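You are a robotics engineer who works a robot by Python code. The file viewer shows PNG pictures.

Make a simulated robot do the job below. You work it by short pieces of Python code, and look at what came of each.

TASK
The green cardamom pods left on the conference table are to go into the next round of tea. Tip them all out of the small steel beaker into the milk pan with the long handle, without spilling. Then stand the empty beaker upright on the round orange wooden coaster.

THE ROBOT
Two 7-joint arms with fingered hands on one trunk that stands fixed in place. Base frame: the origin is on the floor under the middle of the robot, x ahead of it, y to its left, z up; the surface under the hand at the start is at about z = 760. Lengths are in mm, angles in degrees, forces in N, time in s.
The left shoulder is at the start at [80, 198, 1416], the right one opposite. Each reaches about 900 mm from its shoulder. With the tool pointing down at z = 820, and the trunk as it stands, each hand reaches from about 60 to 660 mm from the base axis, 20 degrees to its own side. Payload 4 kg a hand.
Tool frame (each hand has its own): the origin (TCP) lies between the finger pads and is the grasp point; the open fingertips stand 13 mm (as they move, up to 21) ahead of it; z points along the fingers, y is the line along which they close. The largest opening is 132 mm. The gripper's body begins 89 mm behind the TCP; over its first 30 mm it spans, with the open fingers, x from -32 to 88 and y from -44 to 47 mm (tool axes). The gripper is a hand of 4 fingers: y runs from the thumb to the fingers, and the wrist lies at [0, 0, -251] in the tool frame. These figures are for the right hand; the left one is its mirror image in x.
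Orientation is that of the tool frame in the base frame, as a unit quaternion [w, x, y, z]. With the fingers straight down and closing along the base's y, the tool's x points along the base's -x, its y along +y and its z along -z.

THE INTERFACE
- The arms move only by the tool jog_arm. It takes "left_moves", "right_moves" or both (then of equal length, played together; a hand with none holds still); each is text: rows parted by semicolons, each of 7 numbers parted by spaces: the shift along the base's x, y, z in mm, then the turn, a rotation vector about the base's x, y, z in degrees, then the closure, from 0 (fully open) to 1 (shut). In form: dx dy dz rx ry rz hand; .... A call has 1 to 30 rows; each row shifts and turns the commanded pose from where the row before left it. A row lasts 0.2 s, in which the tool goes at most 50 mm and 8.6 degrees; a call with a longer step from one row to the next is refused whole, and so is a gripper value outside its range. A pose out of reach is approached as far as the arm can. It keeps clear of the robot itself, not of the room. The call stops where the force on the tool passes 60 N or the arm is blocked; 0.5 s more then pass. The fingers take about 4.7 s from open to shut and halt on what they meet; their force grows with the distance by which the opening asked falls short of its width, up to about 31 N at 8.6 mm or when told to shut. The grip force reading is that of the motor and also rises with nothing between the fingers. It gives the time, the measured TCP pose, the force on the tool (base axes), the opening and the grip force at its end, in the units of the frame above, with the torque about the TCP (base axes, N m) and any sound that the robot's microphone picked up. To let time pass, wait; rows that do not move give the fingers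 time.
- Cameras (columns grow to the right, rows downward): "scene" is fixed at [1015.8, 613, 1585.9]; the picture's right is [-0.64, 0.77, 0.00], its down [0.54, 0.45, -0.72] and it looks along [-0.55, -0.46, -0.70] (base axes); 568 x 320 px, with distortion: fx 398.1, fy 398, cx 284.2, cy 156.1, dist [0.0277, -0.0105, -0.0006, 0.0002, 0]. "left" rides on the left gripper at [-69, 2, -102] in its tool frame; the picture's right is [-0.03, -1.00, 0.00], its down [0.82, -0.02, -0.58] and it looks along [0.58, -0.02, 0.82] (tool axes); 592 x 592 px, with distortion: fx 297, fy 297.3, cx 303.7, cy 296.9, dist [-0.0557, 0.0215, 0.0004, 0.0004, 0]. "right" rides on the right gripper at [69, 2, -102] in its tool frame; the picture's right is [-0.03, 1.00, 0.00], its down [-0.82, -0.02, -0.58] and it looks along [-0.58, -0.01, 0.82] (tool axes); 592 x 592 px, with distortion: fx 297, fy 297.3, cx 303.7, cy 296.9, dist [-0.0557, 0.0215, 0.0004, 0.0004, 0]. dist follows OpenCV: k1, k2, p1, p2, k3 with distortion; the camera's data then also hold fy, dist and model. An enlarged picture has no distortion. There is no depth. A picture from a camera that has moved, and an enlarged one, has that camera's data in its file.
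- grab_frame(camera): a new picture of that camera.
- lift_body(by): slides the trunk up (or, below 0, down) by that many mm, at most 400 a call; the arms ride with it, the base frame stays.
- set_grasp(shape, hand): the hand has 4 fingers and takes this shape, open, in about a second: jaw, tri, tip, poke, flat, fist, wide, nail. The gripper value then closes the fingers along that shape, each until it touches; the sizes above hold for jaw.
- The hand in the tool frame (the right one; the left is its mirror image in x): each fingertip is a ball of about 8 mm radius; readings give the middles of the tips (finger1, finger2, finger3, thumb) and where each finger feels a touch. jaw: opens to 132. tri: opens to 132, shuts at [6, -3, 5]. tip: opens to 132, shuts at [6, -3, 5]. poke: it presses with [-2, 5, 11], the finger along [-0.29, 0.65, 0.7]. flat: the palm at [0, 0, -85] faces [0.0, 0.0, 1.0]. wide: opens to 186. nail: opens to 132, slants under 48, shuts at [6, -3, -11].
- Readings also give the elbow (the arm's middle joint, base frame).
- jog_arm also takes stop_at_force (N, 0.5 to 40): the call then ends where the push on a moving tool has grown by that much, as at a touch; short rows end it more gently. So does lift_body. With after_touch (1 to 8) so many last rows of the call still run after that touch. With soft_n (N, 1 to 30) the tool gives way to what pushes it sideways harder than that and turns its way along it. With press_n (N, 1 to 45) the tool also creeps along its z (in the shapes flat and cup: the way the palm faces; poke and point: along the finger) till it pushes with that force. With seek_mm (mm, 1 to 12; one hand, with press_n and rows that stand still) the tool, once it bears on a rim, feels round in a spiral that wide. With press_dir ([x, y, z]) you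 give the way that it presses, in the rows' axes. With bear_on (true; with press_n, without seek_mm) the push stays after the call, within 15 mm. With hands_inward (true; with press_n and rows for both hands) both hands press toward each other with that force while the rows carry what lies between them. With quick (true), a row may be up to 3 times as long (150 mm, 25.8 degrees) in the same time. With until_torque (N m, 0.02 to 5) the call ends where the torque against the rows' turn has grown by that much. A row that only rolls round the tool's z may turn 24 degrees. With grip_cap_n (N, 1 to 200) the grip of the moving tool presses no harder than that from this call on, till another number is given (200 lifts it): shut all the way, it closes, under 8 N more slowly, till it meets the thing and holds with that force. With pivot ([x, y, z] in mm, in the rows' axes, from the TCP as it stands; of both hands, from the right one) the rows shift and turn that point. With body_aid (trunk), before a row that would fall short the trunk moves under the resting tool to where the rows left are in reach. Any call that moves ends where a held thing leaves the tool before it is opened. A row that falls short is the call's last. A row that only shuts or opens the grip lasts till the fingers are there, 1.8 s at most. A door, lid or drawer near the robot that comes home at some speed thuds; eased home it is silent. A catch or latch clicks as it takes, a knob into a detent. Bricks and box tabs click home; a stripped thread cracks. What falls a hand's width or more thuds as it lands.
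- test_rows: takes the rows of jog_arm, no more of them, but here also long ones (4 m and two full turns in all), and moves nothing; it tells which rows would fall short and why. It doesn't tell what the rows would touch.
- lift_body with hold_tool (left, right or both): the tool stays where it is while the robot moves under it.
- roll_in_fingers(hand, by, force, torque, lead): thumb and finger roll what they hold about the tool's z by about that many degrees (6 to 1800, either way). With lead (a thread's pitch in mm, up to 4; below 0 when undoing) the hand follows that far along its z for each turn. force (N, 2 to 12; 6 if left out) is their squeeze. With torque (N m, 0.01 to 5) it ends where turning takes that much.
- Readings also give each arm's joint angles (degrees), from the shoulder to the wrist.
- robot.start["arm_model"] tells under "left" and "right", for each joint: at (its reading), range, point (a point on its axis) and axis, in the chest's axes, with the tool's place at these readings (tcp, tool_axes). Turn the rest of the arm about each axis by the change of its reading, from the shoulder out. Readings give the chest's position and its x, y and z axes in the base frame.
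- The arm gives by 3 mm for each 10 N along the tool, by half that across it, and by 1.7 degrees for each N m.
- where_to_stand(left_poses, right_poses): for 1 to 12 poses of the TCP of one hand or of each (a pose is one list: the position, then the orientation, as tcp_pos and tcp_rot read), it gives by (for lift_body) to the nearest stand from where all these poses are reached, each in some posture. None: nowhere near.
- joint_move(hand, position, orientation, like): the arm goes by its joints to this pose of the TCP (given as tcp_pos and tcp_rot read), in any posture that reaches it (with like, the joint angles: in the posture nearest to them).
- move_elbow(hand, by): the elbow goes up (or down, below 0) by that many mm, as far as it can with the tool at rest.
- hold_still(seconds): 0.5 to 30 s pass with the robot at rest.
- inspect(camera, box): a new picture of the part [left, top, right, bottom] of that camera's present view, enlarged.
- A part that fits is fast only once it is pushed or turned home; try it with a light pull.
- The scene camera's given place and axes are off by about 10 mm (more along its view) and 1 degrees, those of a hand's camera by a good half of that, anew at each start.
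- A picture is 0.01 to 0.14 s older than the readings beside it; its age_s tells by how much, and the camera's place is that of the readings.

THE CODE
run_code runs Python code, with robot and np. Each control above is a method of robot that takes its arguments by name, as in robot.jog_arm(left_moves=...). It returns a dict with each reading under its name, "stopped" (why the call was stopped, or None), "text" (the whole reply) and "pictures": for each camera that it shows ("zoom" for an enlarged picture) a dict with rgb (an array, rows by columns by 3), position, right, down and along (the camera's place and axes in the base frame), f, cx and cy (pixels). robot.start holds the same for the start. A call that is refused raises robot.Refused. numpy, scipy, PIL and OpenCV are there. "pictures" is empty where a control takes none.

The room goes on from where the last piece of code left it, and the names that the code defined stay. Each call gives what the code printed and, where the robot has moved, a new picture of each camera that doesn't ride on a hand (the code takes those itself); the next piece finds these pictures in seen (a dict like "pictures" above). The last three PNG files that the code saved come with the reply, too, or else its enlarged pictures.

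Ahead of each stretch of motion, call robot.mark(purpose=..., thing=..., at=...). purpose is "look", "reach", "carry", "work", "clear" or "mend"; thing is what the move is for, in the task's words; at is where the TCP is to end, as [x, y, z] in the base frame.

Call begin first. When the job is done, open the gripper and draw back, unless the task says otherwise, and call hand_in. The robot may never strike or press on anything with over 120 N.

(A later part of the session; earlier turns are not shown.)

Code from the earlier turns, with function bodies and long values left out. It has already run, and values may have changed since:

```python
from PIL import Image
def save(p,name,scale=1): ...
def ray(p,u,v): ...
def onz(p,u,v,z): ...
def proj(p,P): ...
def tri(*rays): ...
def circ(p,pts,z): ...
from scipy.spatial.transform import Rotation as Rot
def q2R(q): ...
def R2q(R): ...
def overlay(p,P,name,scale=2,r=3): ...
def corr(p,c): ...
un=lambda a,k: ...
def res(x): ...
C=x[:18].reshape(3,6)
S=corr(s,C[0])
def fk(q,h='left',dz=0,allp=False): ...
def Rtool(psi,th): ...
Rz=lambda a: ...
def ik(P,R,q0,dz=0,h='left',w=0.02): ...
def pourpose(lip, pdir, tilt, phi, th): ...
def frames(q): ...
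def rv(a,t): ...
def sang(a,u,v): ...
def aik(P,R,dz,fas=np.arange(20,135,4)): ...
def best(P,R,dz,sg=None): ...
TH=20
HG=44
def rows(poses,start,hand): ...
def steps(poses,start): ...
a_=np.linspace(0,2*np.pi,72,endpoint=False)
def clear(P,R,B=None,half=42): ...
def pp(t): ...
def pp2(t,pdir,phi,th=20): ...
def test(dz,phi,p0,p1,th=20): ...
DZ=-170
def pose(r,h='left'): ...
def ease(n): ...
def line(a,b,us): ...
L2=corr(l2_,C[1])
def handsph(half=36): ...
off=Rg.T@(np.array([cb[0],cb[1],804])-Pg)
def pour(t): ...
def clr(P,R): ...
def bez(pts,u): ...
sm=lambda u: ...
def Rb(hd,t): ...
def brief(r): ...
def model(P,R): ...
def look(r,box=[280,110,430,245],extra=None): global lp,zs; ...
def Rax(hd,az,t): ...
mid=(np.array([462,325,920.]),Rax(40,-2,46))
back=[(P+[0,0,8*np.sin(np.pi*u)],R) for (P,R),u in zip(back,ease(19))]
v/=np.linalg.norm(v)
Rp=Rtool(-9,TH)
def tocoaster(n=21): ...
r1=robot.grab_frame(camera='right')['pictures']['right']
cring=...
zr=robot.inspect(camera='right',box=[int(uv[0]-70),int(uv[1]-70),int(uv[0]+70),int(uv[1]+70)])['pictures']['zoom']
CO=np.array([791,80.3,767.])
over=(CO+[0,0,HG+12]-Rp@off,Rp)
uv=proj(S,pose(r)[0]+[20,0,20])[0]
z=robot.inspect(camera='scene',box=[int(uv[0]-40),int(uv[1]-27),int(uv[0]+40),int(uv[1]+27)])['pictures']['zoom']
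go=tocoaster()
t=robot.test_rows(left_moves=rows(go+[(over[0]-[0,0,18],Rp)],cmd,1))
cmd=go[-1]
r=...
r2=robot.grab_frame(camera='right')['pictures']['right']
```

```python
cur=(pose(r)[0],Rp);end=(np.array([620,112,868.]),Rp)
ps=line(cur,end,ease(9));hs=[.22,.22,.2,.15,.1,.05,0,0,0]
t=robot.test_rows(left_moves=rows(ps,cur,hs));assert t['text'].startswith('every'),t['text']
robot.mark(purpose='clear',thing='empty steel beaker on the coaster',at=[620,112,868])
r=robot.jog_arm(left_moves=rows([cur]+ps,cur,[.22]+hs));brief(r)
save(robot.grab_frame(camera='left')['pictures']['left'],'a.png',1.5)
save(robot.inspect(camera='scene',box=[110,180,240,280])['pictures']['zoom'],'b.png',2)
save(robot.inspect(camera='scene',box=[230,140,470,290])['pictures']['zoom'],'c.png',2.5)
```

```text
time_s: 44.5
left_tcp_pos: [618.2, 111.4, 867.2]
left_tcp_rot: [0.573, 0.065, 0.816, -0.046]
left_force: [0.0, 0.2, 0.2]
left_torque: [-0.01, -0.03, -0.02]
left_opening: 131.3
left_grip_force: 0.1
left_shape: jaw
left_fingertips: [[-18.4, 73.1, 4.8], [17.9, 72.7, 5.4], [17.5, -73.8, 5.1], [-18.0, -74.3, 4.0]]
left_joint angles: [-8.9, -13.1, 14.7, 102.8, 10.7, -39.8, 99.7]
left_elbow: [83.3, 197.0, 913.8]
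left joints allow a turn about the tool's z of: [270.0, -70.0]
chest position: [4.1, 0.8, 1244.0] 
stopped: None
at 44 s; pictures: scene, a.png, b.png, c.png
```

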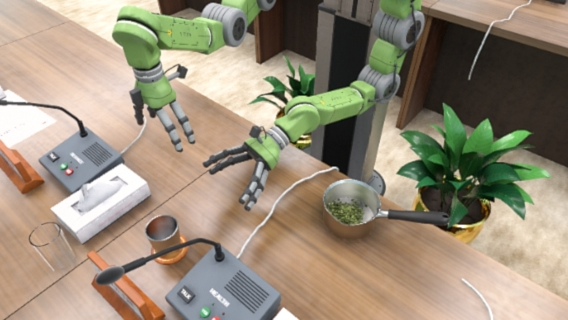

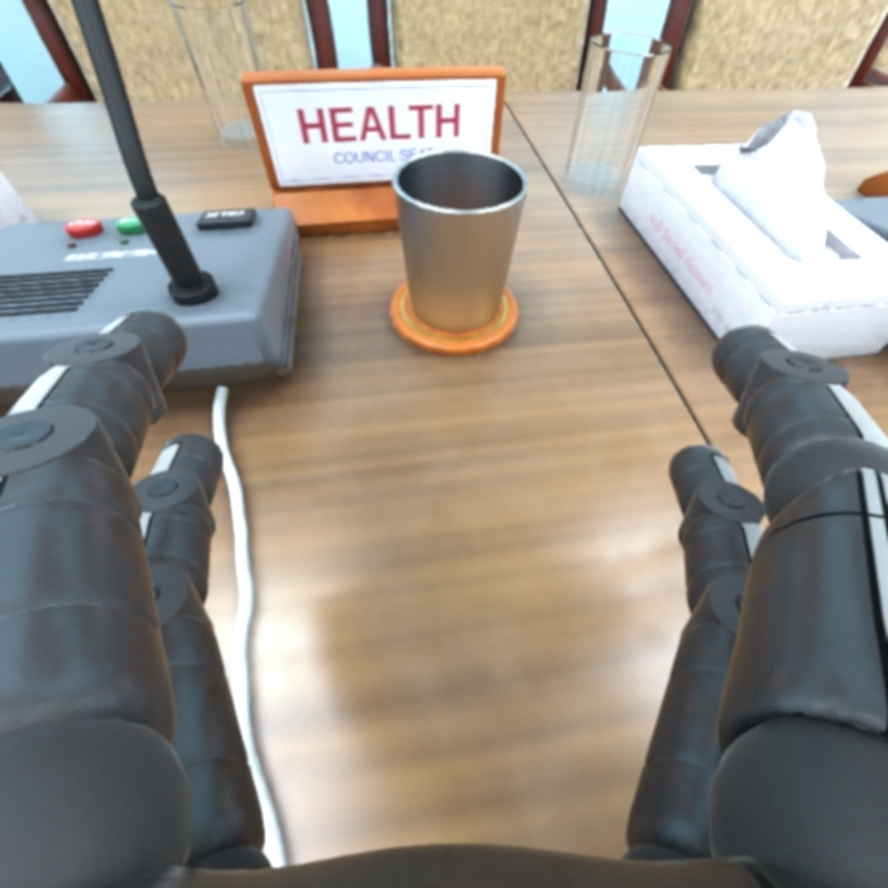

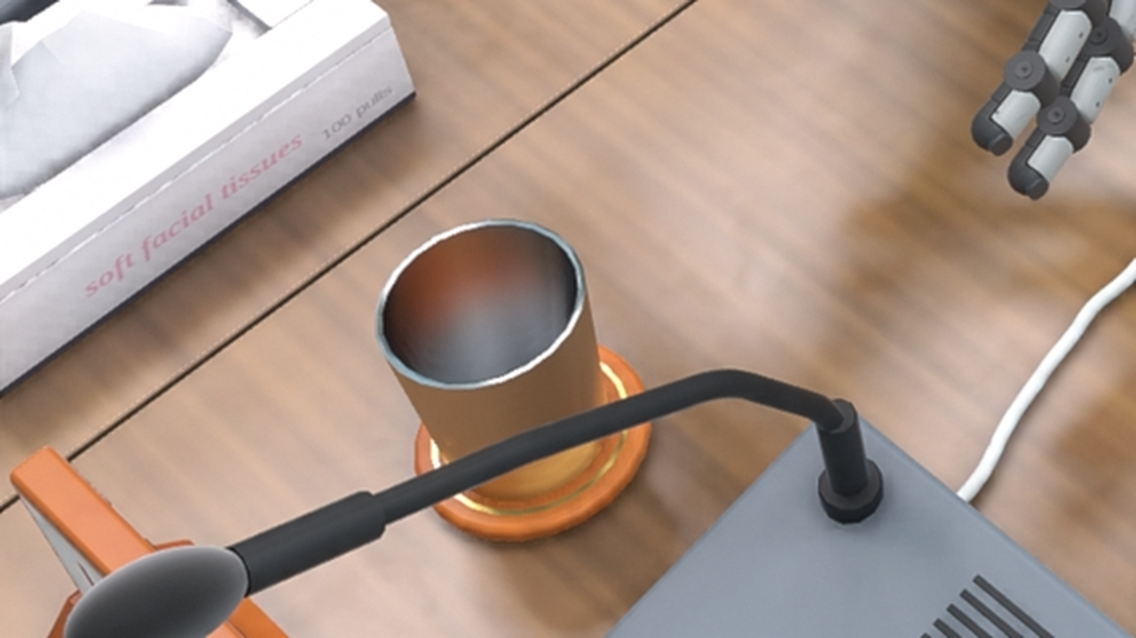

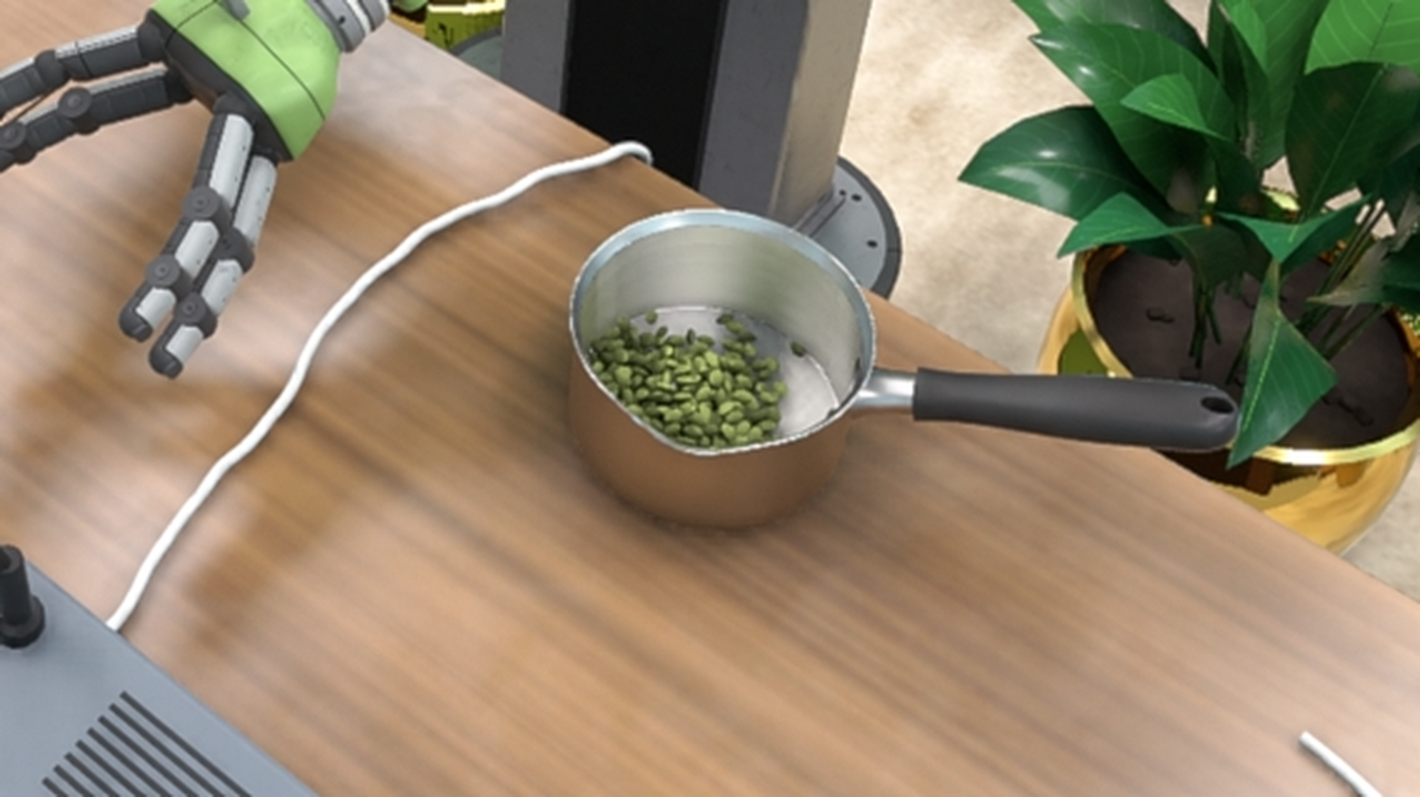

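Request:
hand_in()

```text
Handed in.
```

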